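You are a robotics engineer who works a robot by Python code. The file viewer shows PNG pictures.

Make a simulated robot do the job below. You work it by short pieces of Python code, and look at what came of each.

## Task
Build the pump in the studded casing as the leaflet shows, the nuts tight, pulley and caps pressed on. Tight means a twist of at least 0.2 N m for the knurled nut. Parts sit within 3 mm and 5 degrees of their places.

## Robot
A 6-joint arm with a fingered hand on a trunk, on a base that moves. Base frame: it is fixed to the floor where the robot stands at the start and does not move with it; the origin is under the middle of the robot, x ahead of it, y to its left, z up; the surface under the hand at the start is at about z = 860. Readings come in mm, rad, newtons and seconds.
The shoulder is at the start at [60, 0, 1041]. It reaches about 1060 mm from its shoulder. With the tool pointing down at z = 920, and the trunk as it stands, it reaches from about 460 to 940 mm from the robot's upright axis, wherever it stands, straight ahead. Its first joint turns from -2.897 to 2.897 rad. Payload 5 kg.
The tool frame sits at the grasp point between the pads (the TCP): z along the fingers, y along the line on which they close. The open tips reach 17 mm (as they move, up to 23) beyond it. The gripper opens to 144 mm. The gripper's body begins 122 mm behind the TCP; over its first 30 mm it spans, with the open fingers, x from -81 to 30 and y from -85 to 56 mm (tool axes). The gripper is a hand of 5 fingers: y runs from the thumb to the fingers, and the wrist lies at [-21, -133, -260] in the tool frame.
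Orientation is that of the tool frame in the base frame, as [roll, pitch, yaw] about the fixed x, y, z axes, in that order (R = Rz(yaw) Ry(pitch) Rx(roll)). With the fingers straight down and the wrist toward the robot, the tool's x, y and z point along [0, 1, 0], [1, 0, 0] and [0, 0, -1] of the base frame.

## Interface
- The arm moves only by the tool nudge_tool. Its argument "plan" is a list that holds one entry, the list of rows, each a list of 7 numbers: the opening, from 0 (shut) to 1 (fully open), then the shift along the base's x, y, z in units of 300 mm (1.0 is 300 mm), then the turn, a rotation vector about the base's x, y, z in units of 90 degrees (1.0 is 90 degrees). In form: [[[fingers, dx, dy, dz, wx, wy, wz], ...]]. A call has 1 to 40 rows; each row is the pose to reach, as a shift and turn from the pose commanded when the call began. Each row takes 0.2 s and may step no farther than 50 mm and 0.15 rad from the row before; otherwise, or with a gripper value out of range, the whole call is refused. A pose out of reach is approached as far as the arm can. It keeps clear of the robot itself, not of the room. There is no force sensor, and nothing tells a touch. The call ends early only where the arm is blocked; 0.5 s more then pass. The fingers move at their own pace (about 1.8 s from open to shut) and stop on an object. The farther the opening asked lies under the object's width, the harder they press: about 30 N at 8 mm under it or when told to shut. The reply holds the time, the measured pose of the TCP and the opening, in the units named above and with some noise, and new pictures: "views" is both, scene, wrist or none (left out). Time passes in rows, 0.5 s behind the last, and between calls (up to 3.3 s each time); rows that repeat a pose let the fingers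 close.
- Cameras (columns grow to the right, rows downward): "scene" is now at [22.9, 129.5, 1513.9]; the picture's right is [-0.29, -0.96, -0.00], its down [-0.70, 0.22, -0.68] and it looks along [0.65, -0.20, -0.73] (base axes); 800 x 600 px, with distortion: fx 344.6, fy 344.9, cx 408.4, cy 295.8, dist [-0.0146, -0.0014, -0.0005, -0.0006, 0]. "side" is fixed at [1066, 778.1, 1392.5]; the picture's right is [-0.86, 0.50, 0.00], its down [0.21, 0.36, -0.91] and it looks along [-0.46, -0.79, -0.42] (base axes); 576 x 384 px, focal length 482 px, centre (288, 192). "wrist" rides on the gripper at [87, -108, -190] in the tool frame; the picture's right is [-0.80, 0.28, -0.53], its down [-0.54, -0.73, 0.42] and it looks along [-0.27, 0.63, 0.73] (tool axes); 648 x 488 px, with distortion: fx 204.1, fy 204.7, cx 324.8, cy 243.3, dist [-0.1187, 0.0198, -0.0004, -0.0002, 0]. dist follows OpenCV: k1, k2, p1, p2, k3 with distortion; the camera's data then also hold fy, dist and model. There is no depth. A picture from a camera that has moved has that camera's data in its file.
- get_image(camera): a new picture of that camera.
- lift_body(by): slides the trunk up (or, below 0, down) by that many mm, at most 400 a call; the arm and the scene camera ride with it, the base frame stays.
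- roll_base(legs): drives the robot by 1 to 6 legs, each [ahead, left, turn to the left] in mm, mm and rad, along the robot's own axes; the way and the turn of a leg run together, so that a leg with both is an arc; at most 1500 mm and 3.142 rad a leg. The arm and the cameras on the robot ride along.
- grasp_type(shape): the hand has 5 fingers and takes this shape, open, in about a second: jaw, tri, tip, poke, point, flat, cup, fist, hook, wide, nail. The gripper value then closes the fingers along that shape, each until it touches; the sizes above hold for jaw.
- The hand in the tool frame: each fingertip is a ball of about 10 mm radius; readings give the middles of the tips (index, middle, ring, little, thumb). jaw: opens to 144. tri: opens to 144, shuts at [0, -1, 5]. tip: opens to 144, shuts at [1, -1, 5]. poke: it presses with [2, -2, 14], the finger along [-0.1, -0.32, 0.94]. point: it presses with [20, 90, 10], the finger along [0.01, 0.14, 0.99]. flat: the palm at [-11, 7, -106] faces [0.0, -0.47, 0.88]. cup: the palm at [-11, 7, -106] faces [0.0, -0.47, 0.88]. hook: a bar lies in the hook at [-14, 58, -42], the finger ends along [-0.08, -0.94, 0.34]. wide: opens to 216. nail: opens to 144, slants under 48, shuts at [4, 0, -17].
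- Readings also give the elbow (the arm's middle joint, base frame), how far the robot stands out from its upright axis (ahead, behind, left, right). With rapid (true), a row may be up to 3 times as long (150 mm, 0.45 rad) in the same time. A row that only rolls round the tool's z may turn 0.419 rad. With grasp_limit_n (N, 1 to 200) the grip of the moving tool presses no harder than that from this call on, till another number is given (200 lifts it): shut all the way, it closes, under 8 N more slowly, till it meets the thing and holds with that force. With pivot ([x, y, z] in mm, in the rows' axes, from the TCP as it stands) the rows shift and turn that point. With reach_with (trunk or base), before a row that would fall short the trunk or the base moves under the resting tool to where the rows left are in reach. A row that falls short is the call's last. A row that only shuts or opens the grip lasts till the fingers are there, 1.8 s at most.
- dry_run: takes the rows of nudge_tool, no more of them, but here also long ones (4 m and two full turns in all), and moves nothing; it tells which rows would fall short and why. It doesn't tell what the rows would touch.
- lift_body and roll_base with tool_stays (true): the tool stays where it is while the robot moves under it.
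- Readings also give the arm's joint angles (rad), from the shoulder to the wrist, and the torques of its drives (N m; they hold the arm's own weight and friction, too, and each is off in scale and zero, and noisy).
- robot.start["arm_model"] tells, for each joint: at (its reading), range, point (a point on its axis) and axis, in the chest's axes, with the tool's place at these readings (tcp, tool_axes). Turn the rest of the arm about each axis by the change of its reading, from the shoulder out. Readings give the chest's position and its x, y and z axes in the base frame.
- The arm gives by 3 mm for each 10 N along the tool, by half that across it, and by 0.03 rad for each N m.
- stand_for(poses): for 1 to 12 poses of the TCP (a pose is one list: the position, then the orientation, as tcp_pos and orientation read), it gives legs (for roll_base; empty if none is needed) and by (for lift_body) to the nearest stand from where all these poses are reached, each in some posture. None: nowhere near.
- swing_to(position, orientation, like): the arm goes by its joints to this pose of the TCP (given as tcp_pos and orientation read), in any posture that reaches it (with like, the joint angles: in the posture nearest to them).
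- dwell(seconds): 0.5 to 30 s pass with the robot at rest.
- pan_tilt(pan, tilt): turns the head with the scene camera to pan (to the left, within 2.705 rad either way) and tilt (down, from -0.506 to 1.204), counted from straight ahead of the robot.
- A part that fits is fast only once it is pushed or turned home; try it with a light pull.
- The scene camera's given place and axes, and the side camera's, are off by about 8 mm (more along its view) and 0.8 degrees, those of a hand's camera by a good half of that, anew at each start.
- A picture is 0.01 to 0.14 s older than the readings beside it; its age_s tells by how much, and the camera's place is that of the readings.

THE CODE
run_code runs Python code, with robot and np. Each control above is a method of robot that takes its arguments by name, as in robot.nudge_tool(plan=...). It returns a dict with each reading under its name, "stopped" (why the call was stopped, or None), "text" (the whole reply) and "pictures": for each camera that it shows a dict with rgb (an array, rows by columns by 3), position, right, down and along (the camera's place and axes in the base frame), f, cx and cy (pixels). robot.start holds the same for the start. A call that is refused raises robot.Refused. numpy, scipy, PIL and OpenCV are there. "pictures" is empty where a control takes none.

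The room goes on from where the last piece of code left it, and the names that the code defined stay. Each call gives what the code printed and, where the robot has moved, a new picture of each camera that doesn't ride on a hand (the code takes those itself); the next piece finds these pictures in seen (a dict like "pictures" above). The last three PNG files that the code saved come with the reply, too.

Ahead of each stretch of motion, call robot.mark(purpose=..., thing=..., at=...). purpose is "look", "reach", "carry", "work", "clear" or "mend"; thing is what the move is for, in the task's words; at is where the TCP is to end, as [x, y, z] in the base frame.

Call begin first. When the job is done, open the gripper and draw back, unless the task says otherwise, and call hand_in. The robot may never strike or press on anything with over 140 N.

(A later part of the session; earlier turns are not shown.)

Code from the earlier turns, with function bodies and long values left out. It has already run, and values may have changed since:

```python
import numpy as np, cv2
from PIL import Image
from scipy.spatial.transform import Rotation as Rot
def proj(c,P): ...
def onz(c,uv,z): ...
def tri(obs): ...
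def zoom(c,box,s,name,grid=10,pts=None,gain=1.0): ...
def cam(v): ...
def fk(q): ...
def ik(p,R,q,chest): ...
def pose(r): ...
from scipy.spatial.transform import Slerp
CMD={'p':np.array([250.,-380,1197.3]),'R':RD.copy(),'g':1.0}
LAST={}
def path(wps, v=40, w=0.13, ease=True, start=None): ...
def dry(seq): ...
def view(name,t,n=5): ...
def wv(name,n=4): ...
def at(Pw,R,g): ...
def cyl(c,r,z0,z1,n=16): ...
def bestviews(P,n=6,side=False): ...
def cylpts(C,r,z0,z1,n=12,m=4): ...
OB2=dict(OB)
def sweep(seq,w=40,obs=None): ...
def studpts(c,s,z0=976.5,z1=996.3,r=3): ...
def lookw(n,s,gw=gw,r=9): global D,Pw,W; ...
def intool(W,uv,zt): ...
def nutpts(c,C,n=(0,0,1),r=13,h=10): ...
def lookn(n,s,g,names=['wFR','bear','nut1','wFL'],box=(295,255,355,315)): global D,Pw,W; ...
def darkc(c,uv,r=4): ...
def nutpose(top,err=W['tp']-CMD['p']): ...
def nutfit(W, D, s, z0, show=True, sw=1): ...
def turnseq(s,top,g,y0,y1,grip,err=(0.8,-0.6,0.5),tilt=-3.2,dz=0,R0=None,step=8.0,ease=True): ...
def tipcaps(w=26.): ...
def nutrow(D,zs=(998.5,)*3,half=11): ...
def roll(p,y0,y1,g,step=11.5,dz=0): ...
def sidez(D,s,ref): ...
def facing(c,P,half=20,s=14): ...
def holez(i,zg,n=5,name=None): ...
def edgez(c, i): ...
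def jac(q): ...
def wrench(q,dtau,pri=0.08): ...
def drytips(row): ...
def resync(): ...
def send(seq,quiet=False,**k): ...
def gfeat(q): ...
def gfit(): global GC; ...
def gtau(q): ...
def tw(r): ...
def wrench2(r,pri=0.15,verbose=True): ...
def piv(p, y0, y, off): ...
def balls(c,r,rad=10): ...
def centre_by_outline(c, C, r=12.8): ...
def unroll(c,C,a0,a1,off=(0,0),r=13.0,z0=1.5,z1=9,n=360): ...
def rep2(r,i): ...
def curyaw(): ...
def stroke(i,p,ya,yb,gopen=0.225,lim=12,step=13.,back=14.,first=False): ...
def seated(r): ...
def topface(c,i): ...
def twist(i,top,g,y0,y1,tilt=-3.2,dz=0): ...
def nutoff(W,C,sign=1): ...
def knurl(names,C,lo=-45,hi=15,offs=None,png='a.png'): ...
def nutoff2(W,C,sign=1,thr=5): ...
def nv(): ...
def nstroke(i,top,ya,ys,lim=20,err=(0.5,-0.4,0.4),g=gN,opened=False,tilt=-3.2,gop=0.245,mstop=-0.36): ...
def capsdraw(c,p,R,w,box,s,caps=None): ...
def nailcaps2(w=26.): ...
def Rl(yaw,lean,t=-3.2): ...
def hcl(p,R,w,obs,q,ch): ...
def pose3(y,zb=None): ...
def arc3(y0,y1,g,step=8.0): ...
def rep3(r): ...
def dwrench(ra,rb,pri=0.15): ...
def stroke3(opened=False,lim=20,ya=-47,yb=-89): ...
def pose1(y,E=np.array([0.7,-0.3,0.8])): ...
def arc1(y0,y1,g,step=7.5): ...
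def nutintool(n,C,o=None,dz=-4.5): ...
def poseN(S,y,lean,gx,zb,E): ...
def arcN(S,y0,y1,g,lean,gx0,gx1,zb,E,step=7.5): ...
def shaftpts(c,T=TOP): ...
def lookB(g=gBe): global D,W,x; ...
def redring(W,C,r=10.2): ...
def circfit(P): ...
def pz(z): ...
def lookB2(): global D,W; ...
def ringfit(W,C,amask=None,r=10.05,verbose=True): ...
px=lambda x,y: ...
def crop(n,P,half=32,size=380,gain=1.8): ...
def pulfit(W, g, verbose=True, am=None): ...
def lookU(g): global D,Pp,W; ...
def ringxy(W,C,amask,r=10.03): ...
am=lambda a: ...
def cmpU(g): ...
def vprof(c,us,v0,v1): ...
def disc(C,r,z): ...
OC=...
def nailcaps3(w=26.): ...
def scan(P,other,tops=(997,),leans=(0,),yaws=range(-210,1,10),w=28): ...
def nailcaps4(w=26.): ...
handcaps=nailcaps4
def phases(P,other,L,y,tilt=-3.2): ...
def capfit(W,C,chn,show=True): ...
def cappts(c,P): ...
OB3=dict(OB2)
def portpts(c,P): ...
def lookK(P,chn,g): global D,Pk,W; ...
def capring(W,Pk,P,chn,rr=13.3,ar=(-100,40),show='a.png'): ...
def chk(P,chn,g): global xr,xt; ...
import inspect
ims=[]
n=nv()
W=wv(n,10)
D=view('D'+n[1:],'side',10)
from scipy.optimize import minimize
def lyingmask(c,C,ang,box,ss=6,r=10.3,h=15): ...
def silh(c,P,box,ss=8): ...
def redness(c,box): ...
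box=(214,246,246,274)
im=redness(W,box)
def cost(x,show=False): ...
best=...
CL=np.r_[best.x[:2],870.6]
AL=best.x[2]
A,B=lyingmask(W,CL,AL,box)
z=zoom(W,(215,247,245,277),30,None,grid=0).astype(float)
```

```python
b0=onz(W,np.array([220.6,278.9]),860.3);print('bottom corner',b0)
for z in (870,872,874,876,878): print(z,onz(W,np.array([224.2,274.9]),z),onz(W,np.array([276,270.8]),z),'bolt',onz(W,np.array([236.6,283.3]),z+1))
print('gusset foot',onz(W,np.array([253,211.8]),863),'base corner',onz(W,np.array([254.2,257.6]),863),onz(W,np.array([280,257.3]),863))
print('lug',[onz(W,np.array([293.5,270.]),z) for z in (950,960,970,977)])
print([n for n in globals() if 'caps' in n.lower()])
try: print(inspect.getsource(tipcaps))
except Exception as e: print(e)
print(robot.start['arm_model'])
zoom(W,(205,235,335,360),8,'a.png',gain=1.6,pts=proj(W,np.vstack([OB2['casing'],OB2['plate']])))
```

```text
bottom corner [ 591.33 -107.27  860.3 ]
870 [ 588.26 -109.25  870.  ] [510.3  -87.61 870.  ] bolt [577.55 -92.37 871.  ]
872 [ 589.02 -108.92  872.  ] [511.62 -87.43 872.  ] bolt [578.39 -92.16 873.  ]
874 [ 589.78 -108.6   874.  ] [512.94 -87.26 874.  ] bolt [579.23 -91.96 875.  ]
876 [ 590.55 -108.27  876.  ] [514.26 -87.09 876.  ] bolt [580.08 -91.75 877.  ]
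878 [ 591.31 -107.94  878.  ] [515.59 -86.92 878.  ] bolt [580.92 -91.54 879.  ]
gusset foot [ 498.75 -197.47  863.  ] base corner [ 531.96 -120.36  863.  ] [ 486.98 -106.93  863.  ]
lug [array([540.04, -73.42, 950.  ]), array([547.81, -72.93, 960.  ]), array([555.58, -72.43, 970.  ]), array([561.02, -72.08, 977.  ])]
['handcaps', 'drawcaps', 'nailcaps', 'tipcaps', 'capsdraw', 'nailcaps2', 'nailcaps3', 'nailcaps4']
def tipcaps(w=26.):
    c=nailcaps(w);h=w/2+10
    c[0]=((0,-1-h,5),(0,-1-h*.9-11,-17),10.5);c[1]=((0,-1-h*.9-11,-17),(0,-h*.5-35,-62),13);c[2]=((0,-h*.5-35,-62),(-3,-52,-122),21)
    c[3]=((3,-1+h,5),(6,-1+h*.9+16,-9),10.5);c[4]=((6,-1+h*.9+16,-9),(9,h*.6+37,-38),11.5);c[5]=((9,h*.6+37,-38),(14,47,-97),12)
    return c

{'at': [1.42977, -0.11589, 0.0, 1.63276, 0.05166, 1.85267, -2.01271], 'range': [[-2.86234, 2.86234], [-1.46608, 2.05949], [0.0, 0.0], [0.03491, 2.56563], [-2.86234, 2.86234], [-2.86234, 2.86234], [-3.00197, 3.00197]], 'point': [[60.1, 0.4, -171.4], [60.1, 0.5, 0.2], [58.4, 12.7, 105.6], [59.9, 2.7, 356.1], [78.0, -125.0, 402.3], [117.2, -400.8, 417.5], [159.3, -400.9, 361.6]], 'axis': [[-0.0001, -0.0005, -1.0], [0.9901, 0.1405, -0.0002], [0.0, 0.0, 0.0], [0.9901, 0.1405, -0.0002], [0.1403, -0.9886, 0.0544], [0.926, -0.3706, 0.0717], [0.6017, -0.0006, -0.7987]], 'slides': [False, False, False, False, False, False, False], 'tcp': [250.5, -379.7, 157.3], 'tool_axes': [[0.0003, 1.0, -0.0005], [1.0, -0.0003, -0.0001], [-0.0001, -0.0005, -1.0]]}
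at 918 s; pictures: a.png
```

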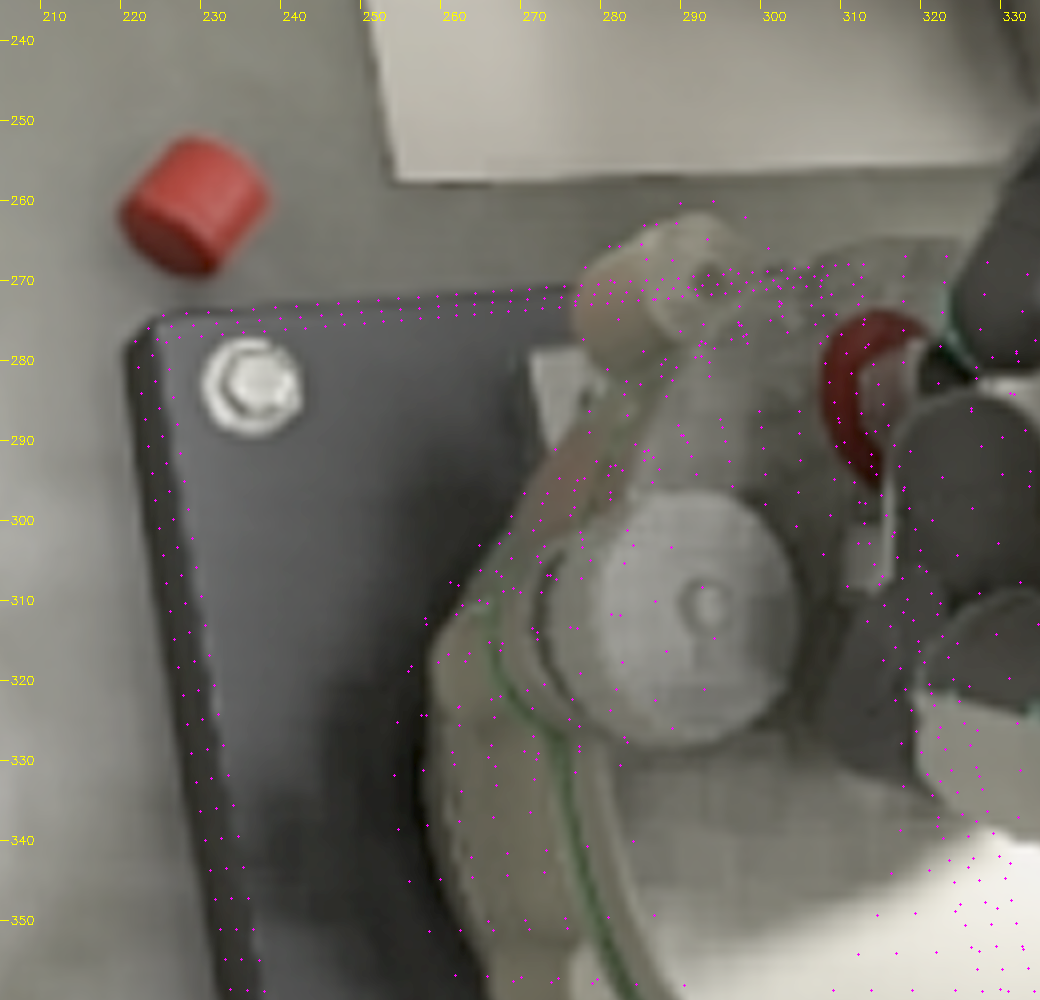

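```python
from scipy.spatial import cKDTree
def dense_cyl(C,r,z0,z1,st=3.):
    a=np.linspace(0,2*np.pi,max(8,int(2*np.pi*r/st)),endpoint=False);o=[]
    for z in np.linspace(z0,z1,max(2,int((z1-z0)/st))): o.append(np.c_[C[0]+r*np.cos(a),C[1]+r*np.sin(a),np.full(len(a),z)])
    for rr in np.arange(0,r,st):
        a2=np.linspace(0,2*np.pi,max(1,int(2*np.pi*rr/st)),endpoint=False);o.append(np.c_[C[0]+rr*np.cos(a2),C[1]+rr*np.sin(a2),np.full(len(a2),z1)])
    return np.vstack(o)
PC=np.array([591.3,-107.7]);e1=np.array([515.6,-86.9])-PC;e1/=np.linalg.norm(e1);e2=np.array([e1[1],-e1[0]])
plate=np.array([np.r_[PC+a*e1+b*e2,878] for a in np.arange(0,150,2.) for b in np.arange(0,60,2.)]+[np.r_[PC+a*e1,z] for a in np.arange(0,150,2.) for z in range(861,878,3)]+[np.r_[PC+b*e2,z] for b in np.arange(0,180,2.) for z in range(861,879,3)])
LB=np.array([532,-120.4]);l1=np.array([420.1,-518.7])-LB;l1/=np.linalg.norm(l1);l2=np.array([l1[1],-l1[0]])
lbase=np.array([np.r_[LB+a*l1+b*l2,863.5] for a in np.arange(0,410,4.) for b in np.arange(0,60,4.)])
OM=dict(plate=plate,bolt=dense_cyl((581,-91.5),8,878,885,2),lbase=lbase,leaf=OB2['leaf'],
 pump=np.vstack([dense_cyl((542.9,-1.9),67,885,977,4),dense_cyl((543,-73),12,925,957),dense_cyl((594.7,-38.6),14,925,996),dense_cyl((486.9,-28.7),14,925,996),dense_cyl((554.8,69.4),14,925,996),dense_cyl((542.9,-1.9),21,977,1020),dense_cyl((539.6,-43.8),6,977,987),dense_cyl((617,47),13,878,945)]),
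 tray=OB2['tray'])
TR={k:cKDTree(v) for k,v in OM.items()}
def samp(caps,st=3.):
    P=[];r=[];I=[]
    for i,(A,B,rr) in enumerate(caps):
        A=np.array(A,float);B=np.array(B,float);n=max(2,int(np.linalg.norm(B-A)/(st if i<6 else 8))+1)
        P.append(np.linspace(A,B,n));r+=[rr]*n;I+=[i]*n
    return np.vstack(P),np.array(r,float),np.array(I)
def clr(p,R,S,arm=None):
    P=p+S[0]@R.T;r=S[1];I=S[2]
    if arm is not None: P=np.vstack([P,arm[0]]);r=np.r_[r,arm[1]];I=np.r_[I,arm[2]+30]
    o={}
    for k,t in TR.items():
        d=t.query(P,distance_upper_bound=150)[0]-r;j=np.argmin(d);o[k]=(round(float(min(d[j],99)),1),int(I[j]))
    d=P[:,2]-r-860.3;j=np.argmin(d);o['table']=(round(float(d[j]),1),int(I[j]));return o
def armS(q):
    pts=fk(q)[2]+CH0;return samp([(pts[3],pts[4],58),(pts[4],pts[5],42),(pts[5],pts[5]+1e-3,62),(pts[5],pts[6],42)],10)
CH0=np.array(LAST['chest position']);Q0=np.array(LAST['joint angles']);RNG=np.array(robot.start['arm_model']['range'])
CL=np.array([573.8,-125,870.5]);aC=np.array([np.cos(np.radians(33)),np.sin(np.radians(33)),0])
S28=samp(handcaps(26));res=[]
for yaw in range(-230,60,10):
  for lean in range(-60,36,5):
    for t in (-20,-10,-3.2,5,12):
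        R=Rl(yaw,lean,t);p=at(CL+[0,0,2.5],R,np.array([3.4,-1.3,-17]));o=clr(p,R,S28)
        m=min(v[0] for k,v in o.items() if k not in('table','lbase','plate'))
        if m>5 and o['table'][0]>-1.5 and o['plate'][0]>-3: res.append((yaw,lean,t,m,o['plate'][0],o['table'][0],o['lbase'][0],round(np.degrees(np.arccos(-R[:,2]@aC))),round(np.degrees(np.arccos(abs(R[:,1]@aC))))))
print(len(res))
for r in res[:80]: print(r)
print('upright at the tipped place')
for C in ((559,-135),(580,-150),(600,-170),(620,-190)):
    res=[]
    for yaw in range(-230,60,10):
        for lean in (-25,-16,-8,0,8):
            R=Rl(yaw,lean);p=at(np.r_[C,872],R,np.array([3.4,-1.3,-17]));o=clr(p,R,samp(handcaps(30)))
            m=min((v[0],k) for k,v in o.items() if k not in('table',))
            if m[0]>0: res.append((yaw,lean,m))
    print(C,res)
```

```text
, 96, 11)
(-160, -45, 5, 12.4, 1.5, 0.7, 1.2, 104, 17)
(-160, -40, -3.2, 10.9, -0.5, 2.1, 6.2, 95, 11)
(-160, -40, 5, 12.3, 1.4, 0.7, 1.4, 103, 17)
(-160, -35, -3.2, 9.7, -0.5, 2.0, 6.4, 94, 11)
(-160, -35, 5, 10.5, 1.2, 0.4, 1.5, 102, 16)
(-160, -30, 5, 5.2, 1.1, 0.2, 1.6, 101, 16)
(-150, -60, 5, 9.3, -1.6, 0.5, 4.7, 98, 8)
(-150, -55, 5, 9.2, -1.8, 0.6, 4.8, 97, 8)
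(-150, -50, 5, 9.1, -2.0, 0.6, 4.9, 97, 8)
(-150, -45, 5, 8.9, -2.1, 0.7, 5.0, 97, 7)
(-150, -40, 5, 8.8, -2.4, 0.7, 5.1, 97, 7)
(-150, -35, 5, 8.6, -2.6, 0.4, 5.2, 97, 7)
upright at the tipped place
(559, -135) [(-230, -25, (3.1, 'plate')), (-220, -25, (1.7, 'lbase')), (-210, -25, (0.4, 'lbase')), (-170, -25, (1.0, 'lbase')), (-160, -25, (1.8, 'lbase'))]
(580, -150) [(-230, -25, (11.0, 'lbase')), (-230, -16, (11.4, 'plate')), (-230, -8, (10.6, 'plate')), (-230, 0, (9.5, 'plate')), (-230, 8, (6.9, 'bolt')), (-220, -25, (8.2, 'lbase')), (-220, -16, (8.8, 'lbase')), (-220, -8, (9.2, 'lbase')), (-220, 0, (7.5, 'pump')), (-220, 8, (2.9, 'pump')), (-210, -25, (6.9, 'lbase')), (-210, -16, (7.4, 'lbase')), (-210, -8, (7.8, 'lbase')), (-210, 0, (3.2, 'pump')), (-200, -25, (6.5, 'lbase')), (-200, -16, (6.9, 'lbase')), (-200, -8, (7.3, 'lbase')), (-190, -25, (7.0, 'lbase')), (-190, -16, (7.4, 'lbase')), (-190, -8, (2.6, 'pump')), (-180, -25, (8.5, 'lbase')), (-180, -16, (6.8, 'pump')), (-170, -25, (11.0, 'lbase')), (-170, -16, (7.1, 'pump')), (-160, -25, (14.6, 'lbase')), (-160, -16, (12.0, 'pump')), (-160, -8, (4.1, 'pump')), (-150, -25, (19.3, 'lbase')), (-150, -16, (18.5, 'pump')), (-150, -8, (10.8, 'pump')), (-150, 0, (4.0, 'pump')), (-140, -25, (14.9, 'plate')), (-140, -16, (14.8, 'plate')), (-140, -8, (14.2, 'pump')), (-140, 0, (7.3, 'pump')), (-130, -25, (8.5, 'plate')), (-130, -16, (8.4, 'plate')), (-130, -8, (8.3, 'plate')), (-130, 0, (3.6, 'pump')), (-120, -25, (1.4, 'plate')), (-120, -16, (1.3, 'plate')), (-120, -8, (1.1, 'plate')), (-120, 0, (0.3, 'pump'))]
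(600, -170) [(-230, -25, (26.0, 'plate')), (-230, -16, (25.4, 'plate')), (-230, -8, (24.4, 'plate')), (-230, 0, (22.2, 'plate')), (-230, 8, (18.5, 'plate')), (-220, -25, (26.0, 'lbase')), (-220, -16, (27.8, 'lbase')), (-220, -8, (27.7, 'plate')), (-220, 0, (22.5, 'plate')), (-220, 8, (17.7, 'plate')), (-210, -25, (25.2, 'lbase')), (-210, -16, (26.5, 'lbase')), (-210, -8, (26.6, 'bolt')), (-210, 0, (20.0, 'plate')), (-210, 8, (13.5, 'plate')), (-200, -25, (25.5, 'lbase')), (-200, -16, (26.4, 'lbase')), (-200, -8, (26.5, 'bolt')), (-200, 0, (19.4, 'bolt')), (-200, 8, (12.4, 'bolt')), (-190, -25, (26.9, 'lbase')), (-190, -16, (27.4, 'lbase')), (-190, -8, (27.7, 'lbase')), (-190, 0, (19.6, 'pump')), (-190, 8, (9.2, 'pump')), (-180, -25, (29.6, 'lbase')), (-180, -16, (29.6, 'lbase')), (-180, -8, (25.9, 'pump')), (-180, 0, (13.2, 'pump')), (-180, 8, (2.9, 'pump')), (-170, -25, (33.2, 'lbase')), (-170, -16, (33.0, 'lbase')), (-170, -8, (25.3, 'pump')), (-170, 0, (12.0, 'pump')), (-160, -25, (37.5, 'lbase')), (-160, -16, (35.3, 'pump')), (-160, -8, (26.7, 'pump')), (-160, 0, (16.6, 'pump')), (-160, 8, (2.0, 'pump')), (-150, -25, (42.7, 'lbase')), (-150, -16, (40.4, 'pump')), (-150, -8, (32.3, 'pump')), (-150, 0, (24.4, 'pump')), (-150, 8, (8.4, 'pump')), (-140, -25, (42.9, 'plate')), (-140, -16, (42.9, 'plate')), (-140, -8, (39.0, 'pump')), (-140, 0, (27.1, 'pump')), (-140, 8, (8.1, 'pump')), (-130, -25, (36.2, 'plate')), (-130, -16, (35.9, 'plate')), (-130, -8, (35.6, 'plate')), (-130, 0, (23.4, 'pump')), (-130, 8, (8.2, 'pump')), (-120, -25, (27.3, 'plate')), (-120, -16, (27.0, 'plate')), (-120, -8, (26.7, 'plate')), (-120, 0, (19.4, 'pump')), (-120, 8, (5.0, 'pump')), (-110, -25, (18.3, 'plate')), (-110, -16, (18.0, 'plate')), (-110, -8, (17.7, 'plate')), (-110, 0, (15.5, 'pump')),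 (-110, 8, (7.3, 'pump')), (-100, -25, (9.6, 'plate')), (-100, -16, (9.3, 'plate')), (-100, -8, (9.0, 'plate')), (-100, 0, (8.1, 'plate')), (-100, 8, (6.8, 'plate')), (-90, -25, (2.1, 'plate')), (-90, -16, (1.9, 'plate')), (-90, -8, (1.5, 'plate')), (-90, 0, (0.7, 'plate')), (-70, -25, (1.2, 'plate')), (-70, -16, (2.2, 'plate')), (-70, -8, (2.9, 'plate')), (-70, 0, (3.5, 'plate')), (-70, 8, (4.1, 'plate')), (-60, -25, (6.3, 'plate')), (-60, -16, (7.7, 'plate')), (-60, -8, (8.7, 'plate')), (-60, 0, (9.5, 'plate')), (-60, 8, (10.0, 'plate')), (-50, -25, (8.1, 'pump')), (-50, -16, (12.6, 'pump')), (-50, -8, (10.8, 'pump')), (-50, 0, (15.1, 'pump')), (-50, 8, (8.6, 'leaf')), (-40, -16, (5.7, 'pump')), (-40, 0, (2.5, 'pump')), (-40, 8, (7.9, 'leaf')), (-30, 0, (3.1, 'pump')), (-30, 8, (10.2, 'leaf')), (-20, 0, (15.0, 'leaf')), (-20, 8, (7.9, 'leaf')), (-10, -8, (9.2, 'pump')), (-10, 0, (17.5, 'lbase')), (0, -8, (14.5, 'pump')), (10, -16, (10.3, 'leaf')), (50, 8, (8.5, 'leaf'))]
(620, -190) [(-230, -25, (41.1, 'plate')), (-230, -16, (40.0, 'plate')), (-230, -8, (38.7, 'plate')), (-230, 0, (37.0, 'plate')), (-230, 8, (34.9, 'plate')), (-220, -25, (42.3, 'lbase')), (-220, -16, (45.5, 'lbase')), (-220, -8, (44.9, 'plate')), (-220, 0, (41.6, 'plate')), (-220, 8, (38.5, 'plate')), (-210, -25, (42.1, 'lbase')), (-210, -16, (44.7, 'lbase')), (-210, -8, (42.9, 'plate')), (-210, 0, (37.7, 'plate')), (-210, 8, (33.1, 'plate')), (-200, -25, (43.3, 'lbase')), (-200, -16, (45.3, 'lbase')), (-200, -8, (41.5, 'plate')), (-200, 0, (35.0, 'plate')), (-200, 8, (28.9, 'plate')), (-190, -25, (45.9, 'lbase')), (-190, -16, (47.3, 'lbase')), (-190, -8, (42.5, 'plate')), (-190, 0, (35.1, 'plate')), (-190, 8, (28.1, 'plate')), (-180, -25, (50.1, 'lbase')), (-180, -16, (50.7, 'lbase')), (-180, -8, (45.3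, 'bolt')), (-180, 0, (34.0, 'bolt')), (-180, 8, (23.1, 'bolt')), (-170, -25, (55.8, 'lbase')), (-170, -16, (55.6, 'lbase')), (-170, -8, (45.8, 'bolt')), (-170, 0, (34.1, 'bolt')), (-170, 8, (22.4, 'bolt')), (-160, -25, (61.5, 'lbase')), (-160, -16, (60.7, 'bolt')), (-160, -8, (49.3, 'bolt')), (-160, 0, (38.0, 'bolt')), (-160, 8, (26.2, 'pump')), (-150, -25, (66.9, 'lbase')), (-150, -16, (63.0, 'plate')), (-150, -8, (54.2, 'plate')), (-150, 0, (43.9, 'bolt')), (-150, 8, (32.4, 'pump')), (-140, -25, (70.9, 'plate')), (-140, -16, (64.3, 'plate')), (-140, -8, (56.3, 'plate')), (-140, 0, (46.9, 'plate')), (-140, 8, (32.6, 'pump')), (-130, -25, (63.8, 'plate')), (-130, -16, (63.4, 'plate')), (-130, -8, (60.2, 'plate')), (-130, 0, (46.0, 'pump')), (-130, 8, (29.1, 'pump')), (-120, -25, (54.8, 'plate')), (-120, -16, (54.4, 'plate')), (-120, -8, (54.1, 'plate')), (-120, 0, (43.2, 'pump')), (-120, 8, (24.9, 'pump')), (-110, -25, (45.9, 'plate')), (-110, -16, (45.6, 'plate')), (-110, -8, (45.3, 'plate')), (-110, 0, (36.0, 'pump')), (-110, 8, (22.0, 'pump')), (-100, -25, (37.5, 'plate')), (-100, -16, (37.2, 'plate')), (-100, -8, (37.0, 'plate')), (-100, 0, (32.2, 'pump')), (-100, 8, (24.6, 'pump')), (-90, -25, (30.4, 'plate')), (-90, -16, (30.1, 'plate')), (-90, -8, (29.6, 'plate')), (-90, 0, (28.6, 'plate')), (-90, 8, (27.3, 'plate')), (-80, -25, (25.3, 'plate')), (-80, -16, (24.9, 'plate')), (-80, -8, (24.5, 'plate')), (-80, 0, (23.9, 'plate')), (-80, 8, (23.2, 'plate')), (-70, -25, (22.5, 'plate')), (-70, -16, (22.5, 'plate')), (-70, -8, (22.5, 'plate')), (-70, 0, (22.6, 'plate')), (-70, 8, (22.7, 'plate')), (-60, -25, (22.9, 'plate')), (-60, -16, (23.8, 'plate')), (-60, -8, (24.6, 'plate')), (-60, 0, (25.3, 'plate')), (-60, 8, (25.8, 'plate')), (-50, -25, (21.3, 'pump')), (-50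, -16, (17.3, 'pump')), (-50, -8, (12.8, 'pump')), (-50, 0, (20.9, 'pump')), (-50, 8, (31.3, 'leaf')), (-40, -8, (7.6, 'pump')), (-40, 0, (20.8, 'pump')), (-40, 8, (30.6, 'leaf')), (-30, 0, (19.5, 'pump')), (-30, 8, (26.7, 'leaf')), (-20, -8, (2.5, 'pump')), (-20, 0, (29.4, 'pump')), (-20, 8, (26.2, 'leaf')), (-10, -8, (21.7, 'pump')), (-10, 0, (22.0, 'leaf')), (-10, 8, (7.4, 'leaf')), (0, -16, (4.3, 'pump')), (0, -8, (13.9, 'leaf')), (0, 8, (1.4, 'leaf')), (10, -16, (0.5, 'leaf')), (20, 8, (1.7, 'leaf')), (30, 8, (7.4, 'leaf')), (40, 0, (1.9, 'leaf')), (40, 8, (17.5, 'leaf')), (50, 0, (13.4, 'leaf')), (50, 8, (31.6, 'leaf'))]
at 918 s; pictures: none, as the robot has not moved
```

```python
gK=np.array([3.4,-1.3,-17.])
def ikpath(p,R,q=None,p0=None,R0=None,n=12):
    q=Q0.copy() if q is None else q
    if p0 is None: a,b,_=fk(q);p0=a+CH0;R0=b
    sl=Slerp([0,1],Rot.from_matrix([R0,R]))
    for s in np.linspace(0,1,n)[1:]: q,e=ik(p0+(p-p0)*s,sl(s).as_matrix(),q,CH0)
    return q,e
def marg(q): return round(float(np.min(np.minimum(q-RNG[:,0],RNG[:,1]-q)[[0,1,3,4,5,6]])),2)
def low(o,n=3,skip=()): return sorted(((v[0],k,v[1]) for k,v in o.items() if k not in skip))[:n]
S34=samp(handcaps(33))
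print('first pinch')
for yaw in (-165,-175,-185,-195,-205):
    for lean in (-20,-28,-36):
        R=Rl(yaw,lean);p=at(np.r_[CL[:2],873.5],R,gK);q,e=ikpath(p,R)
        print(yaw,lean,q.round(2),marg(q),round(e,1),low(clr(p,R,S34,armS(q)),4,('table',)))
print('second')
for C in ((640,-215),(660,-200)):
  for yaw in (-130,-150,-170,-190):
    for lean in (25,-50):
        R=Rl(yaw,lean);p=at(np.r_[C,873.5],R,gK);q,e=ikpath(p,R)
        print(C,yaw,lean,q.round(2),marg(q),round(e,1),low(clr(p,R,S34,armS(q)),2,('table',)))
```

```text
first pinch
-165 -20 [-1.27  1.81  0.    1.05 -1.76  2.27  5.78] -2.78 0.0 [(-8.5, 'pump', 11), (1.6, 'plate', 0), (5.0, 'lbase', 4), (13.5, 'bolt', 0)]
-165 -28 [-1.23  1.87  0.    0.95 -1.8   2.42  5.58] -2.58 0.0 [(-1.9, 'pump', 11), (1.5, 'plate', 0), (4.6, 'lbase', 4), (13.3, 'bolt', 0)]
-165 -36 [-1.2   1.95  0.    0.84 -1.88  2.62  5.34] -2.34 0.0 [(1.4, 'plate', 0), (4.1, 'lbase', 4), (8.7, 'pump', 11), (13.2, 'bolt', 0)]
-175 -20 [-1.23  1.81  0.    1.05 -1.67  2.27  5.89] -2.89 0.0 [(-8.4, 'pump', 11), (4.2, 'lbase', 4), (5.7, 'plate', 0), (17.4, 'bolt', 0)]
-175 -28 [-1.19  1.86  0.    0.97 -1.68  2.4   5.71] -2.71 0.0 [(-4.8, 'pump', 11), (3.7, 'lbase', 4), (5.6, 'plate', 0), (17.2, 'bolt', 0)]
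-175 -36 [-1.15  1.93  0.    0.88 -1.73  2.56  5.5 ] -2.5 0.0 [(3.1, 'lbase', 4), (5.3, 'pump', 11), (5.4, 'plate', 0), (17.1, 'bolt', 0)]
-185 -20 [-1.19  1.8   0.    1.06 -1.56  2.25 -0.27] 0.26 0.0 [(-9.5, 'pump', 11), (4.2, 'lbase', 4), (9.6, 'plate', 0), (20.4, 'bolt', 7)]
-185 -28 [-1.15  1.84  0.    1.01 -1.55  2.34 -0.43] 0.22 0.0 [(-3.9, 'pump', 11), (3.7, 'lbase', 4), (9.5, 'plate', 0), (21.0, 'bolt', 0)]
-185 -36 [-1.11  1.89  0.    0.95 -1.56  2.45 -0.61] 0.17 0.0 [(3.2, 'lbase', 4), (3.9, 'pump', 11), (9.4, 'plate', 0), (20.9, 'bolt', 0)]
-195 -20 [-1.16  1.78  0.    1.1  -1.44  2.19 -0.13] 0.28 0.0 [(-3.0, 'pump', 11), (4.5, 'lbase', 4), (11.4, 'plate', 3), (19.7, 'bolt', 7)]
-195 -28 [-1.11  1.81  0.    1.08 -1.4   2.25 -0.28] 0.25 0.0 [(-0.0, 'pump', 11), (3.8, 'lbase', 4), (11.3, 'plate', 3), (22.5, 'bolt', 3)]
-195 -36 [-1.07  1.85  0.    1.04 -1.38  2.33 -0.44] 0.21 0.0 [(3.2, 'lbase', 4), (4.9, 'pump', 11), (11.2, 'plate', 3), (22.4, 'bolt', 3)]
-205 -20 [-1.12  1.75  0.    1.15 -1.3   2.12  0.01] 0.31 0.0 [(-2.9, 'pump', 9), (6.7, 'plate', 4), (7.7, 'lbase', 4), (19.0, 'bolt', 3)]
-205 -28 [-1.07  1.77  0.    1.15 -1.25  2.15 -0.13] 0.29 0.0 [(1.3, 'pump', 9), (6.9, 'lbase', 4), (7.3, 'plate', 4), (18.9, 'bolt', 3)]
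-205 -36 [-1.03  1.79  0.    1.14 -1.21  2.2  -0.28] 0.27 0.0 [(5.9, 'pump', 9), (6.1, 'lbase', 4), (7.3, 'plate', 3), (18.9, 'bolt', 3)]
second
(640, -215) -130 25 [-1.44  1.61  0.    1.52 -2.25  1.44  6.61] -3.61 0.0 [(5.5, 'pump', 33), (41.4, 'lbase', 11)]
(640, -215) -130 -50 [-1.24  2.26  0.    0.24 -2.96  3.29  4.  ] -0.99 45.2 [(-26.5, 'leaf', 30), (91.9, 'tray', 17)]
(640, -215) -150 25 [-1.43  1.75  0.    1.24 -2.14  1.77  6.54] -3.54 0.0 [(35.4, 'plate', 12), (38.5, 'pump', 15)]
(640, -215) -150 -50 [-1.14  2.2   0.    0.32 -2.67  3.29  4.31] -1.31 55.2 [(-8.5, 'leaf', 30), (92.6, 'lbase', 4)]
(640, -215) -170 25 [-1.39  1.92  0.    0.9  -2.13  2.14  6.47] -3.47 0.0 [(22.7, 'plate', 11), (29.0, 'bolt', 11)]
(640, -215) -170 -50 [-1.04  2.2   0.    0.35 -8.66  9.57 -1.66] -6.71 50.1 [(-8.3, 'leaf', 30), (78.7, 'lbase', 5)]
(640, -215) -190 25 [-1.32  2.17  0.    0.43 -2.31  2.67 -0.01] -0.11 0.0 [(8.2, 'leaf', 30), (38.3, 'plate', 11)]
(640, -215) -190 -50 [-0.95  2.23  0.    0.33 -2.11  3.29 -1.37] -0.42 30.7 [(-22.7, 'leaf', 30), (64.0, 'lbase', 5)]
(660, -200) -130 25 [-1.47  1.65  0.    1.44 -2.23  1.48  6.57] -3.57 0.0 [(12.0, 'pump', 33), (36.7, 'plate', 12)]
(660, -200) -130 -50 [ -1.26   2.27   0.     0.2  -78.34  78.68 -71.38] -75.82 54.6 [(-26.8, 'leaf', 30), (77.1, 'tray', 17)]
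(660, -200) -150 25 [-1.45  1.8   0.    1.14 -2.15  1.83  6.5 ] -3.49 0.0 [(23.3, 'plate', 11), (29.9, 'bolt', 11)]
(660, -200) -150 -50 [-1.16  2.22  0.    0.28 -2.64  3.29  4.35] -1.34 63.0 [(-11.2, 'leaf', 30), (93.7, 'tray', 1)]
(660, -200) -170 25 [-1.41  2.    0.    0.76 -2.18  2.24  6.4 ] -3.4 0.0 [(27.2, 'plate', 11), (31.3, 'bolt', 11)]
(660, -200) -170 -50 [-1.06  2.22  0.    0.3  -2.34  3.29  4.67] -1.66 56.1 [(-12.7, 'leaf', 30), (93.3, 'lbase', 5)]
(660, -200) -190 25 [-1.35  2.33  0.    0.12 -2.65  3.04 -0.37] -0.27 5.0 [(-9.7, 'leaf', 30), (46.3, 'pump', 15)]
(660, -200) -190 -50 [  -0.98    2.26    0.      0.27 -184.28  185.5  -183.53] -182.64 35.4 [(-29.4, 'leaf', 30), (78.4, 'lbase', 5)]
at 918 s; pictures: none, as the robot has not moved
```

```python
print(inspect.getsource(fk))
import types
mine={'Q0','CH0','RNG','CL','AL','PC','LB','OM','TR','S','S28','S34','A','B','e1','e2','l1','l2','W0','aC','gK','plate','box','im','res','best','b0','low','marg','clr','samp','cost','silh','gch','ims','lbase','C','R','u','z'}
def names(co):
    s=set(co.co_names)
    for c in co.co_consts:
        if isinstance(c,types.CodeType): s|=names(c)
    return s
for n_,f_ in list(globals().items()):
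    if isinstance(f_,types.FunctionType) and f_.__globals__ is globals():
        x_=names(f_.__code__)&mine
        if x_: print(n_,x_)
```

```text
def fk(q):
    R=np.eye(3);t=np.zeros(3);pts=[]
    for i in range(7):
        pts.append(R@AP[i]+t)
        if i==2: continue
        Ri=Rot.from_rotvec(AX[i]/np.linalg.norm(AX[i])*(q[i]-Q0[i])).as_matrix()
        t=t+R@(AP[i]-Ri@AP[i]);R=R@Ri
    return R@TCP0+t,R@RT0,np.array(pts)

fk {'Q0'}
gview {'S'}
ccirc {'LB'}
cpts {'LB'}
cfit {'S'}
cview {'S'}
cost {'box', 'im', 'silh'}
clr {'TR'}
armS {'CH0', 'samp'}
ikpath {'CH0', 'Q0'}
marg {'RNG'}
at 918 s; pictures: none, as the robot has not moved
```

```python
Q0=np.array(robot.start['arm_model']['at'],float)
QN=np.array(LAST['joint angles']);a_,b_,_=fk(QN);print(a_+CH0-pose(LAST)[0],np.degrees(Rot.from_matrix(b_@pose(LAST)[1].T).as_rotvec()))
def ikpath(p,R,q=None,n=12):
    q=np.array(LAST['joint angles']) if q is None else q
    a,R0_,_=fk(q);p0=a+CH0
    sl=Slerp([0,1],Rot.from_matrix([R0_,R]))
    for s in np.linspace(0,1,n)[1:]: q,e=ik(p0+(p-p0)*s,sl(s).as_matrix(),q,CH0)
    return q,e
print('first pinch')
for yaw in (-175,-185,-195,-205):
    for lean in (-36,-42,-48):
        R=Rl(yaw,lean);p=at(np.r_[CL[:2],873.5],R,gK);q,e=ikpath(p,R)
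        print(yaw,lean,q.round(2),marg(q),round(e,1),low(clr(p,R,S34,armS(q)),4,('table',)))
print('second')
for C in ((640,-215),):
  for yaw in (-110,-130,-150,-170,-190):
    for lean in (25,-50):
        R=Rl(yaw,lean);p=at(np.r_[C,873.5],R,gK);q,e=ikpath(p,R)
        print(C,yaw,lean,q.round(2),marg(q),round(e,1),low(clr(p,R,S34,armS(q)),2,('table',)))
```

```text
[-0.22 -0.58  0.53] [ 0.03 -0.01  0.01]
first pinch
-175 -36 [ 0.33  1.18  0.    0.97 -0.76  2.41  1.54] 0.45 0.0 [(3.1, 'lbase', 4), (5.3, 'pump', 11), (5.4, 'plate', 0), (17.1, 'bolt', 0)]
-175 -42 [ 0.36  1.24  0.    0.89 -0.84  2.56  1.36] 0.3 0.0 [(2.7, 'lbase', 4), (5.3, 'plate', 0), (13.7, 'pump', 11), (17.0, 'bolt', 0)]
-175 -48 [ 0.38  1.31  0.    0.8  -0.98  2.78  1.11] 0.08 0.0 [(2.2, 'lbase', 4), (5.3, 'plate', 0), (16.9, 'bolt', 0), (18.5, 'leaf', 30)]
-185 -36 [ 0.38  1.14  0.    1.04 -0.59  2.31  1.72] 0.55 0.0 [(3.2, 'lbase', 4), (3.9, 'pump', 11), (9.4, 'plate', 0), (20.9, 'bolt', 0)]
-185 -42 [ 0.41  1.19  0.    0.99 -0.62  2.42  1.57] 0.45 0.0 [(2.7, 'lbase', 4), (9.3, 'plate', 0), (11.2, 'pump', 11), (20.8, 'bolt', 0)]
-185 -48 [ 0.43  1.24  0.    0.93 -0.67  2.55  1.41] 0.31 0.0 [(2.1, 'lbase', 4), (9.2, 'plate', 0), (19.2, 'pump', 11), (20.7, 'bolt', 0)]
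-195 -36 [ 0.42  1.1   0.    1.13 -0.41  2.19  1.89] 0.68 0.0 [(3.2, 'lbase', 4), (4.9, 'pump', 11), (11.2, 'plate', 3), (22.4, 'bolt', 3)]
-195 -42 [ 0.45  1.13  0.    1.1  -0.41  2.26  1.76] 0.6 0.0 [(2.6, 'lbase', 4), (10.3, 'pump', 11), (11.2, 'plate', 3), (21.0, 'leaf', 13)]
-195 -48 [ 0.48  1.18  0.    1.06 -0.43  2.35  1.63] 0.51 0.0 [(2.1, 'lbase', 4), (11.2, 'plate', 3), (16.1, 'leaf', 13), (16.9, 'pump', 11)]
-205 -36 [ 0.46  1.05  0.    1.23 -0.24  2.05  2.04] 0.81 0.0 [(5.9, 'pump', 9), (6.1, 'lbase', 4), (7.3, 'plate', 3), (18.9, 'bolt', 3)]
-205 -42 [ 0.49  1.07  0.    1.22 -0.22  2.11  1.93] 0.76 0.0 [(5.5, 'lbase', 4), (7.3, 'plate', 3), (10.0, 'pump', 9), (18.0, 'leaf', 13)]
-205 -48 [ 0.52  1.11  0.    1.19 -0.21  2.17  1.81] 0.69 0.0 [(4.9, 'lbase', 4), (7.2, 'plate', 3), (11.8, 'leaf', 13), (14.6, 'pump', 9)]
second
(640, -215) -110 25 [ 0.07  0.74  0.    1.85 -1.5   0.99  2.75] 0.25 0.0 [(0.4, 'pump', 32), (37.1, 'leaf', 15)]
(640, -215) -110 -50 [ 0.16  1.6   0.    0.21 -2.04  2.93 -0.06] -0.07 23.4 [(-22.1, 'leaf', 30), (17.1, 'tray', 17)]
(640, -215) -130 25 [ 0.04  0.86  0.    1.61 -1.28  1.29  2.65] 0.35 0.0 [(5.5, 'pump', 33), (41.4, 'lbase', 11)]
(640, -215) -130 -50 [ 0.25  1.51  0.    0.33 -2.    3.14  0.04] -0.28 45.2 [(-26.5, 'leaf', 30), (91.9, 'tray', 17)]
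(640, -215) -150 25 [ 0.06  1.    0.    1.32 -1.18  1.62  2.58] 0.42 0.0 [(35.4, 'plate', 12), (38.5, 'pump', 15)]
(640, -215) -150 -50 [ 0.35  1.46  0.    0.41 -1.71  3.14  0.35] -0.28 55.2 [(-8.5, 'leaf', 30), (92.6, 'lbase', 4)]
(640, -215) -170 25 [ 0.1   1.18  0.    0.98 -1.17  2.    2.51] 0.49 0.0 [(22.7, 'plate', 11), (29.0, 'bolt', 11)]
(640, -215) -170 -50 [ 0.45  1.45  0.    0.44 -1.41  3.14  0.67] -0.28 50.1 [(-8.3, 'leaf', 30), (78.7, 'lbase', 5)]
(640, -215) -190 25 [ 0.16  1.42  0.    0.51 -1.35  2.52  2.31] 0.34 0.0 [(8.2, 'leaf', 30), (38.3, 'plate', 11)]
(640, -215) -190 -50 [ 0.54  1.49  0.    0.42 -1.14  3.14  0.96] -0.28 30.7 [(-22.7, 'leaf', 30), (64.0, 'lbase', 5)]
at 918 s; pictures: none, as the robot has not moved
```

```python
Y=lambda c:c['rgb'].astype(float)@np.array([.299,.587,.114])
y=(Y(cam('W258'))*8+Y(cam('W259'))*10)/18
np.set_printoptions(linewidth=200)
print(np.round(y[258:273,217:236]).astype(int))
def lz(y,box,s,lo,hi):
    M=np.array([[s,0,-box[0]*s],[0,s,-box[1]*s]],float)
    im=cv2.warpAffine(y.astype(np.float32),M,(int((box[2]-box[0])*s),int((box[3]-box[1])*s)),flags=cv2.INTER_CUBIC)
    return np.clip((im-lo)/(hi-lo)*255,0,255).astype(np.uint8)
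Image.fromarray(np.hstack([lz(y,(215,250,245,285),25,5,60),lz(Y(cam('W256')),(217,250,247,285),25,5,60)])).save('a.png')
```

```text
[[91 88 87 86 82 68 57 57 59 63 66 69 73 76 79 80 81 85 86]
 [90 87 87 82 67 54 59 63 62 65 67 71 75 79 81 80 83 88 85]
 [90 87 85 66 46 39 50 59 65 68 70 71 75 79 83 83 85 85 75]
 [89 87 79 49 30 30 38 44 53 66 74 76 75 77 84 88 86 79 67]
 [88 85 73 42 27 28 29 28 34 48 59 70 79 76 79 86 80 70 60]
 [87 83 74 46 26 26 27 26 26 28 34 45 67 78 77 76 70 61 56]
 [86 82 78 58 32 24 24 26 26 24 24 27 42 63 78 68 58 54 57]
 [87 81 76 68 41 22 22 23 23 24 23 22 24 39 58 59 55 55 66]
 [86 81 74 69 56 32 20 20 21 21 22 21 20 23 37 48 53 62 71]
 [86 82 76 71 66 53 34 21 18 19 21 21 20 19 24 35 52 68 72]
 [87 83 77 72 69 66 57 39 21 17 18 18 17 17 16 28 54 67 71]
 [90 86 82 77 74 71 68 59 46 30 21 19 17 16 19 36 58 65 69]
 [93 89 84 80 77 74 70 67 61 53 46 39 35 35 41 54 63 66 68]
 [95 90 88 84 80 76 73 70 65 62 56 51 49 50 55 61 64 66 68]
 [95 92 90 87 83 80 76 72 67 63 57 52 52 54 57 61 65 66 68]]
at 918 s; pictures: a.png
```

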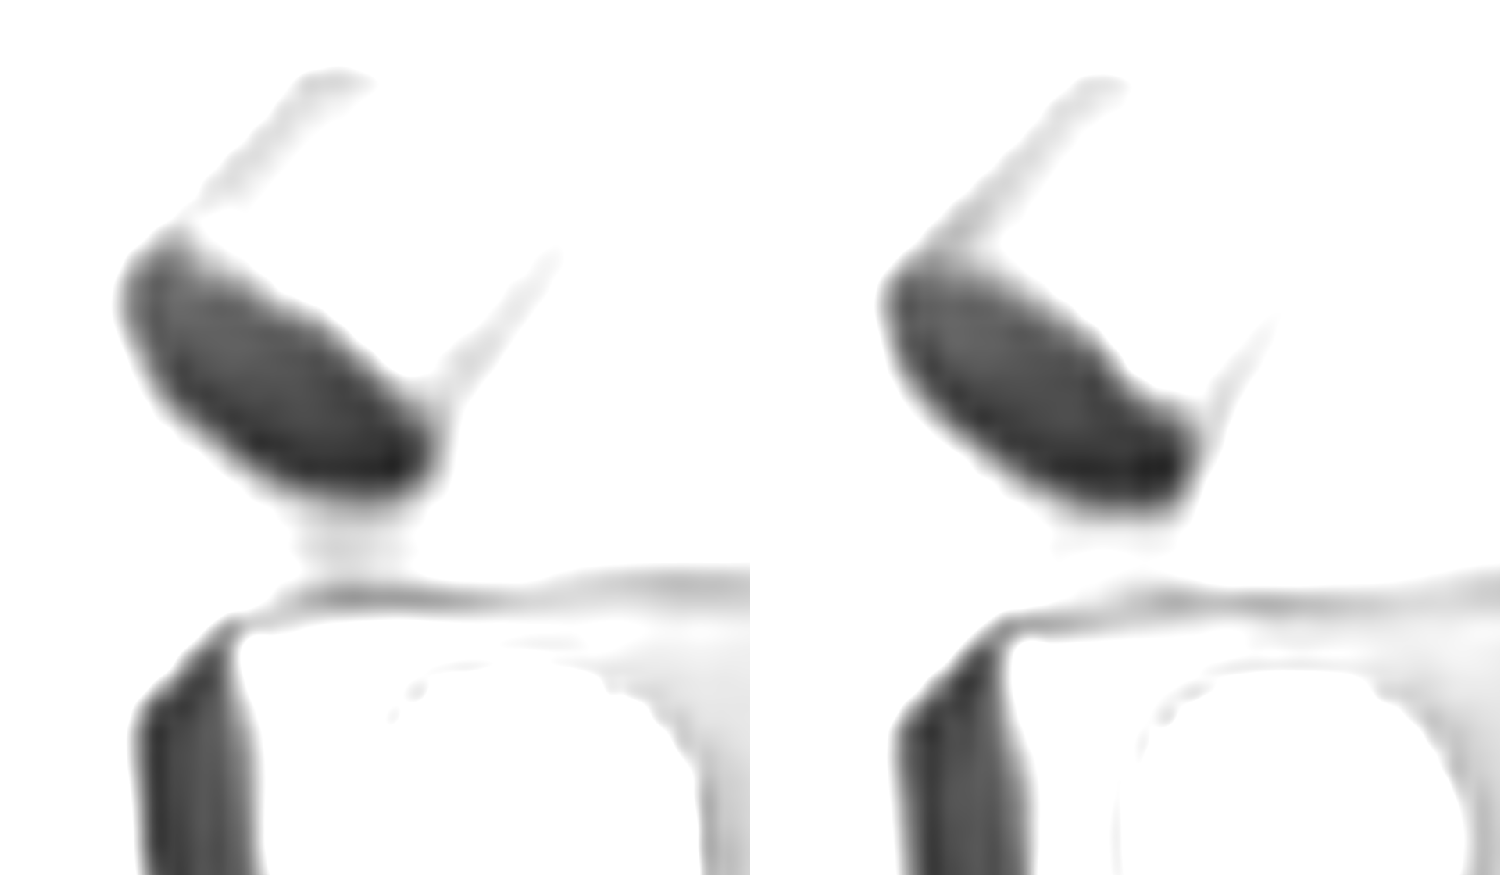

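```python
def sw(seq,w=None,skip=(),q=None,show=True):
    q=np.array(LAST['joint angles']) if q is None else q;best={};mx=0;mm=9
    for i,(p,R,g) in enumerate(seq):
        qn,e=ik(p,R,q,CH0);mx=max(mx,np.abs(qn-q).max());q=qn;mm=min(mm,marg(q))
        if e>1: print('row',i,'ik err',e)
        o=clr(p,R,samp(handcaps(g*144 if w is None else w)),armS(q))
        for k,v in o.items():
            if k not in best or v[0]<best[k][0]: best[k]=(v[0],v[1],i)
    if show: print(len(seq),'rows',dict(sorted(best.items(),key=lambda kv:kv[1][0])),'step',round(mx,2),'margin',mm,'q',q.round(2))
    return q
for yaw in (-165,-172,-180):
    for lean in (-38,-42):
        R=Rl(yaw,lean);p=at(np.r_[CL[:2],873.],R,gK);q,e=ikpath(p,R)
        print(yaw,lean,q.round(2),marg(q),low(clr(p,R,samp(handcaps(27)),armS(q)),6))
R1=Rl(-174,-41);P1=at(np.r_[CL[:2],873.],R1,gK);print(P1)
pm,Rm=pose(LAST);xo=CMD['R'][:,0].copy();xo[2]=0;xo/=np.linalg.norm(xo)
st=(CMD['p']+[0,0,2.5],CMD['R'],0.05)
seq=[st]+path([(st[0]+xo*1.5+[0,0,12],None,0.05),(st[0]+xo*8+[0,0,36],None,0.08),((575,-88,1022),Rl(-150,-18),0.15),((590,-128,975),Rl(-163,-33),0.19),(P1+[4,-8,32],R1,0.19)],v=22,w=0.09,start=st)
sw(seq);sw(seq[4:]);dry(seq)
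for i,(p,R,g) in enumerate(seq): print(i,p.round(1),low(clr(p,R,samp(handcaps(g*144))),2))
```

```text
-165 -38 [ 0.3   1.23  0.    0.89 -0.95  2.54  1.31] 0.33 [(1.2, 'plate', 0), (2.0, 'table', 0), (4.8, 'lbase', 4), (11.5, 'pump', 11), (12.7, 'bolt', 0), (32.6, 'leaf', 5)]
-165 -42 [ 0.31  1.28  0.    0.82 -1.05  2.68  1.15] 0.18 [(1.1, 'plate', 0), (2.1, 'table', 0), (4.5, 'lbase', 4), (12.7, 'bolt', 0), (17.3, 'pump', 11), (30.2, 'leaf', 30)]
-172 -38 [ 0.33  1.21  0.    0.93 -0.83  2.48  1.43] 0.38 [(2.0, 'table', 0), (3.5, 'lbase', 4), (3.7, 'plate', 0), (9.0, 'pump', 11), (15.2, 'bolt', 0), (33.3, 'leaf', 5)]
-172 -42 [ 0.35  1.25  0.    0.87 -0.9   2.6   1.3 ] 0.26 [(2.1, 'table', 0), (3.2, 'lbase', 4), (3.7, 'plate', 0), (14.7, 'pump', 11), (15.1, 'bolt', 0), (31.8, 'leaf', 5)]
-180 -38 [ 0.36  1.18  0.    0.98 -0.69  2.4   1.58] 0.46 [(2.0, 'table', 0), (2.6, 'lbase', 4), (6.6, 'plate', 0), (6.9, 'pump', 11), (17.9, 'bolt', 0), (33.1, 'leaf', 5)]
-180 -42 [ 0.38  1.22  0.    0.94 -0.73  2.49  1.47] 0.37 [(2.1, 'table', 0), (2.3, 'lbase', 4), (6.6, 'plate', 0), (12.3, 'pump', 11), (17.8, 'bolt', 0), (31.0, 'leaf', 5)]
[ 570.14 -111.66  862.48]
15 rows {'pump': (-2.4, 0, 0), 'leaf': (17.7, 13, 3), 'plate': (25.1, 0, 14), 'bolt': (29.3, 0, 14), 'table': (34.1, 0, 14), 'lbase': (35.2, 4, 14), 'tray': (99.0, 0, 0)} step 0.32 margin -0.74 q [ 0.36  1.2   0.    0.88 -1.83  3.6   0.39]
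11 rows {'leaf': (18.6, 14, 0), 'plate': (25.1, 0, 10), 'bolt': (29.3, 0, 10), 'pump': (30.3, 1, 0), 'table': (34.1, 0, 10), 'lbase': (35.2, 4, 10), 'tray': (99.0, 0, 0)} step 0.32 margin -0.74 q [ 0.36  1.2   0.    0.88 -1.83  3.6   0.39]
would fall short: row 10, 11 (row 10: joint 5 at its end (1 is at the shoulder); short by 8.0 mm and 0.052 rad; another posture of the arm reaches the last pose; with reach_with the robot looks for a place from which the rows are in reach)
fingertips at the last pose, as now bent (base frame): [[566.0, -136.0, 904.0], [587.0, -161.0, 963.0], [590.0, -150.0, 985.0], [591.0, -141.0, 1003.0], [593.0, -132.0, 906.0]]
0 [531.5 -39.8 978. ] [(-2.4, 'pump', 0), (26.1, 'leaf', 13)]
1 [531.9 -40.5 985.5] [(-0.1, 'pump', 0), (24.2, 'leaf', 13)]
2 [ 533.6  -43.  1003.2] [(2.9, 'pump', 0), (19.5, 'leaf', 13)]
3 [ 539.2  -49.9 1016.1] [(15.9, 'pump', 0), (17.7, 'leaf', 13)]
4 [ 555.7  -65.9 1020.1] [(18.6, 'leaf', 14), (30.3, 'pump', 1)]
5 [ 572.2  -83.7 1021.9] [(33.5, 'leaf', 9), (37.0, 'pump', 1)]
6 [ 579.2  -97.1 1019.7] [(41.7, 'leaf', 9), (45.8, 'pump', 1)]
7 [ 584.4 -110.6 1009.8] [(48.4, 'leaf', 15), (54.0, 'pump', 0)]
8 [ 588.1 -121.8  995.1] [(56.7, 'leaf', 15), (63.1, 'pump', 0)]
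9 [ 589.9 -127.7  978.9] [(64.9, 'pump', 3), (65.8, 'leaf', 15)]
10 [ 589.4 -127.9  962.7] [(58.4, 'pump', 3), (68.1, 'leaf', 5)]
11 [ 586.6 -127.2  943.3] [(53.9, 'pump', 3), (58.4, 'leaf', 5)]
12 [ 581.8 -125.   921.3] [(44.5, 'pump', 9), (47.2, 'leaf', 5)]
13 [ 576.8 -121.7  903.3] [(33.7, 'plate', 0), (34.4, 'pump', 9)]
14 [ 574.1 -119.7  894.5] [(25.1, 'plate', 0), (29.3, 'bolt', 0)]
at 923 s; pictures: scene, side
```

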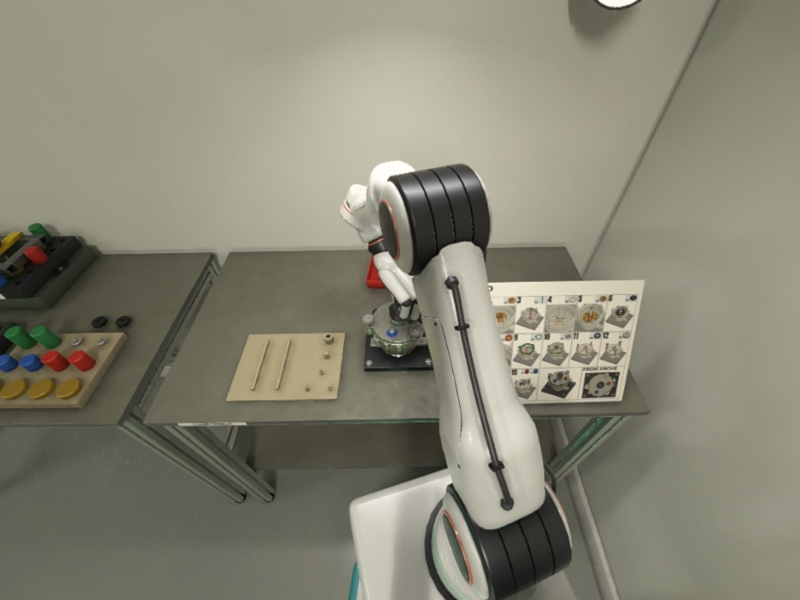

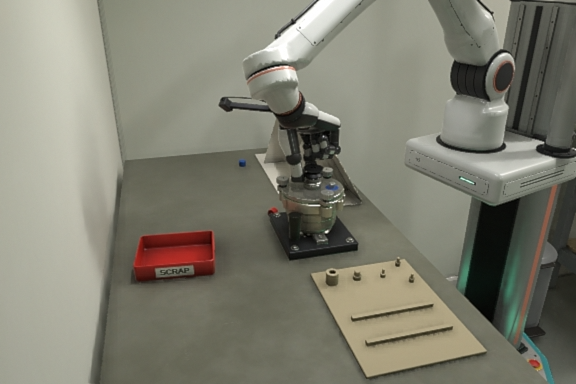

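```python
R1=Rl(-177,-40);P1=at(np.r_[CL[:2],873.],R1,gK);print(P1)
seq=[st]+path([(st[0]+xo*1.5+[0,0,12],None,0.05),(st[0]+xo*8+[0,0,36],None,0.08),((570,-88,1020),Rl(-157,-12),0.15),((584,-130,975),Rl(-174,-25),0.19),(P1+[2,-10,32],Rl(-177,-38),0.19)],v=22,w=0.08,start=st)
sw(seq);q_=sw(seq[4:]);dry(seq)
s2=path([(P1,R1,0.19)],v=8,start=seq[-1]);sw(s2,q=q_)
print(np.array([ikpath(p,R)[0] for p,R,g in seq]).round(2))
```

```text
[ 570.85 -111.67  862.24]
16 rows {'pump': (-2.4, 0, 0), 'leaf': (16.3, 13, 3), 'plate': (26.9, 0, 15), 'bolt': (31.0, 0, 15), 'table': (34.5, 0, 15), 'lbase': (35.4, 4, 15), 'tray': (99.0, 0, 0)} step 0.11 margin 0.25 q [ 0.36  1.15  0.    0.95 -0.83  2.54  1.44]
12 rows {'leaf': (16.6, 14, 0), 'plate': (26.9, 0, 11), 'pump': (28.2, 9, 11), 'bolt': (31.0, 0, 11), 'table': (34.5, 0, 11), 'lbase': (35.4, 4, 11), 'tray': (99.0, 0, 0)} step 0.22 margin 0.25 q [ 0.36  1.15  0.    0.95 -0.83  2.54  1.44]
every row is in reach
fingertips at the last pose, as now bent (base frame): [[564.0, -137.0, 905.0], [584.0, -160.0, 964.0], [587.0, -148.0, 986.0], [588.0, -138.0, 1004.0], [591.0, -135.0, 906.0]]
7 rows {'table': (2.1, 0, 6), 'lbase': (2.6, 4, 6), 'plate': (5.5, 0, 6), 'pump': (10.3, 11, 6), 'bolt': (16.9, 0, 6), 'leaf': (32.5, 5, 6), 'tray': (99.0, 1, 0)} step 0.01 margin 0.33 q [ 0.36  1.21  0.    0.94 -0.77  2.48  1.47]
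[[-0.05  0.63  0.    1.54 -0.92  2.    1.94]
 [-0.05  0.63  0.    1.54 -0.93  2.02  1.93]
 [-0.05  0.61  0.    1.52 -0.96  2.07  1.89]
 [-0.03  0.61  0.    1.48 -0.98  2.13  1.84]
 [ 0.02  0.66  0.    1.39 -1.01  2.22  1.79]
 [ 0.07  0.73  0.    1.28 -1.04  2.32  1.73]
 [ 0.12  0.77  0.    1.21 -1.06  2.39  1.67]
 [ 0.16  0.82  0.    1.15 -1.06  2.46  1.62]
 [ 0.21  0.87  0.    1.09 -1.06  2.51  1.57]
 [ 0.25  0.92  0.    1.04 -1.04  2.56  1.54]
 [ 0.28  0.97  0.    1.   -1.02  2.59  1.52]
 [ 0.31  1.01  0.    0.98 -0.99  2.61  1.49]
 [ 0.33  1.05  0.    0.96 -0.95  2.6   1.46]
 [ 0.35  1.1   0.    0.95 -0.9   2.58  1.45]
 [ 0.36  1.13  0.    0.95 -0.85  2.55  1.44]
 [ 0.36  1.15  0.    0.95 -0.83  2.54  1.44]]
at 927 s; pictures: scene, side
```

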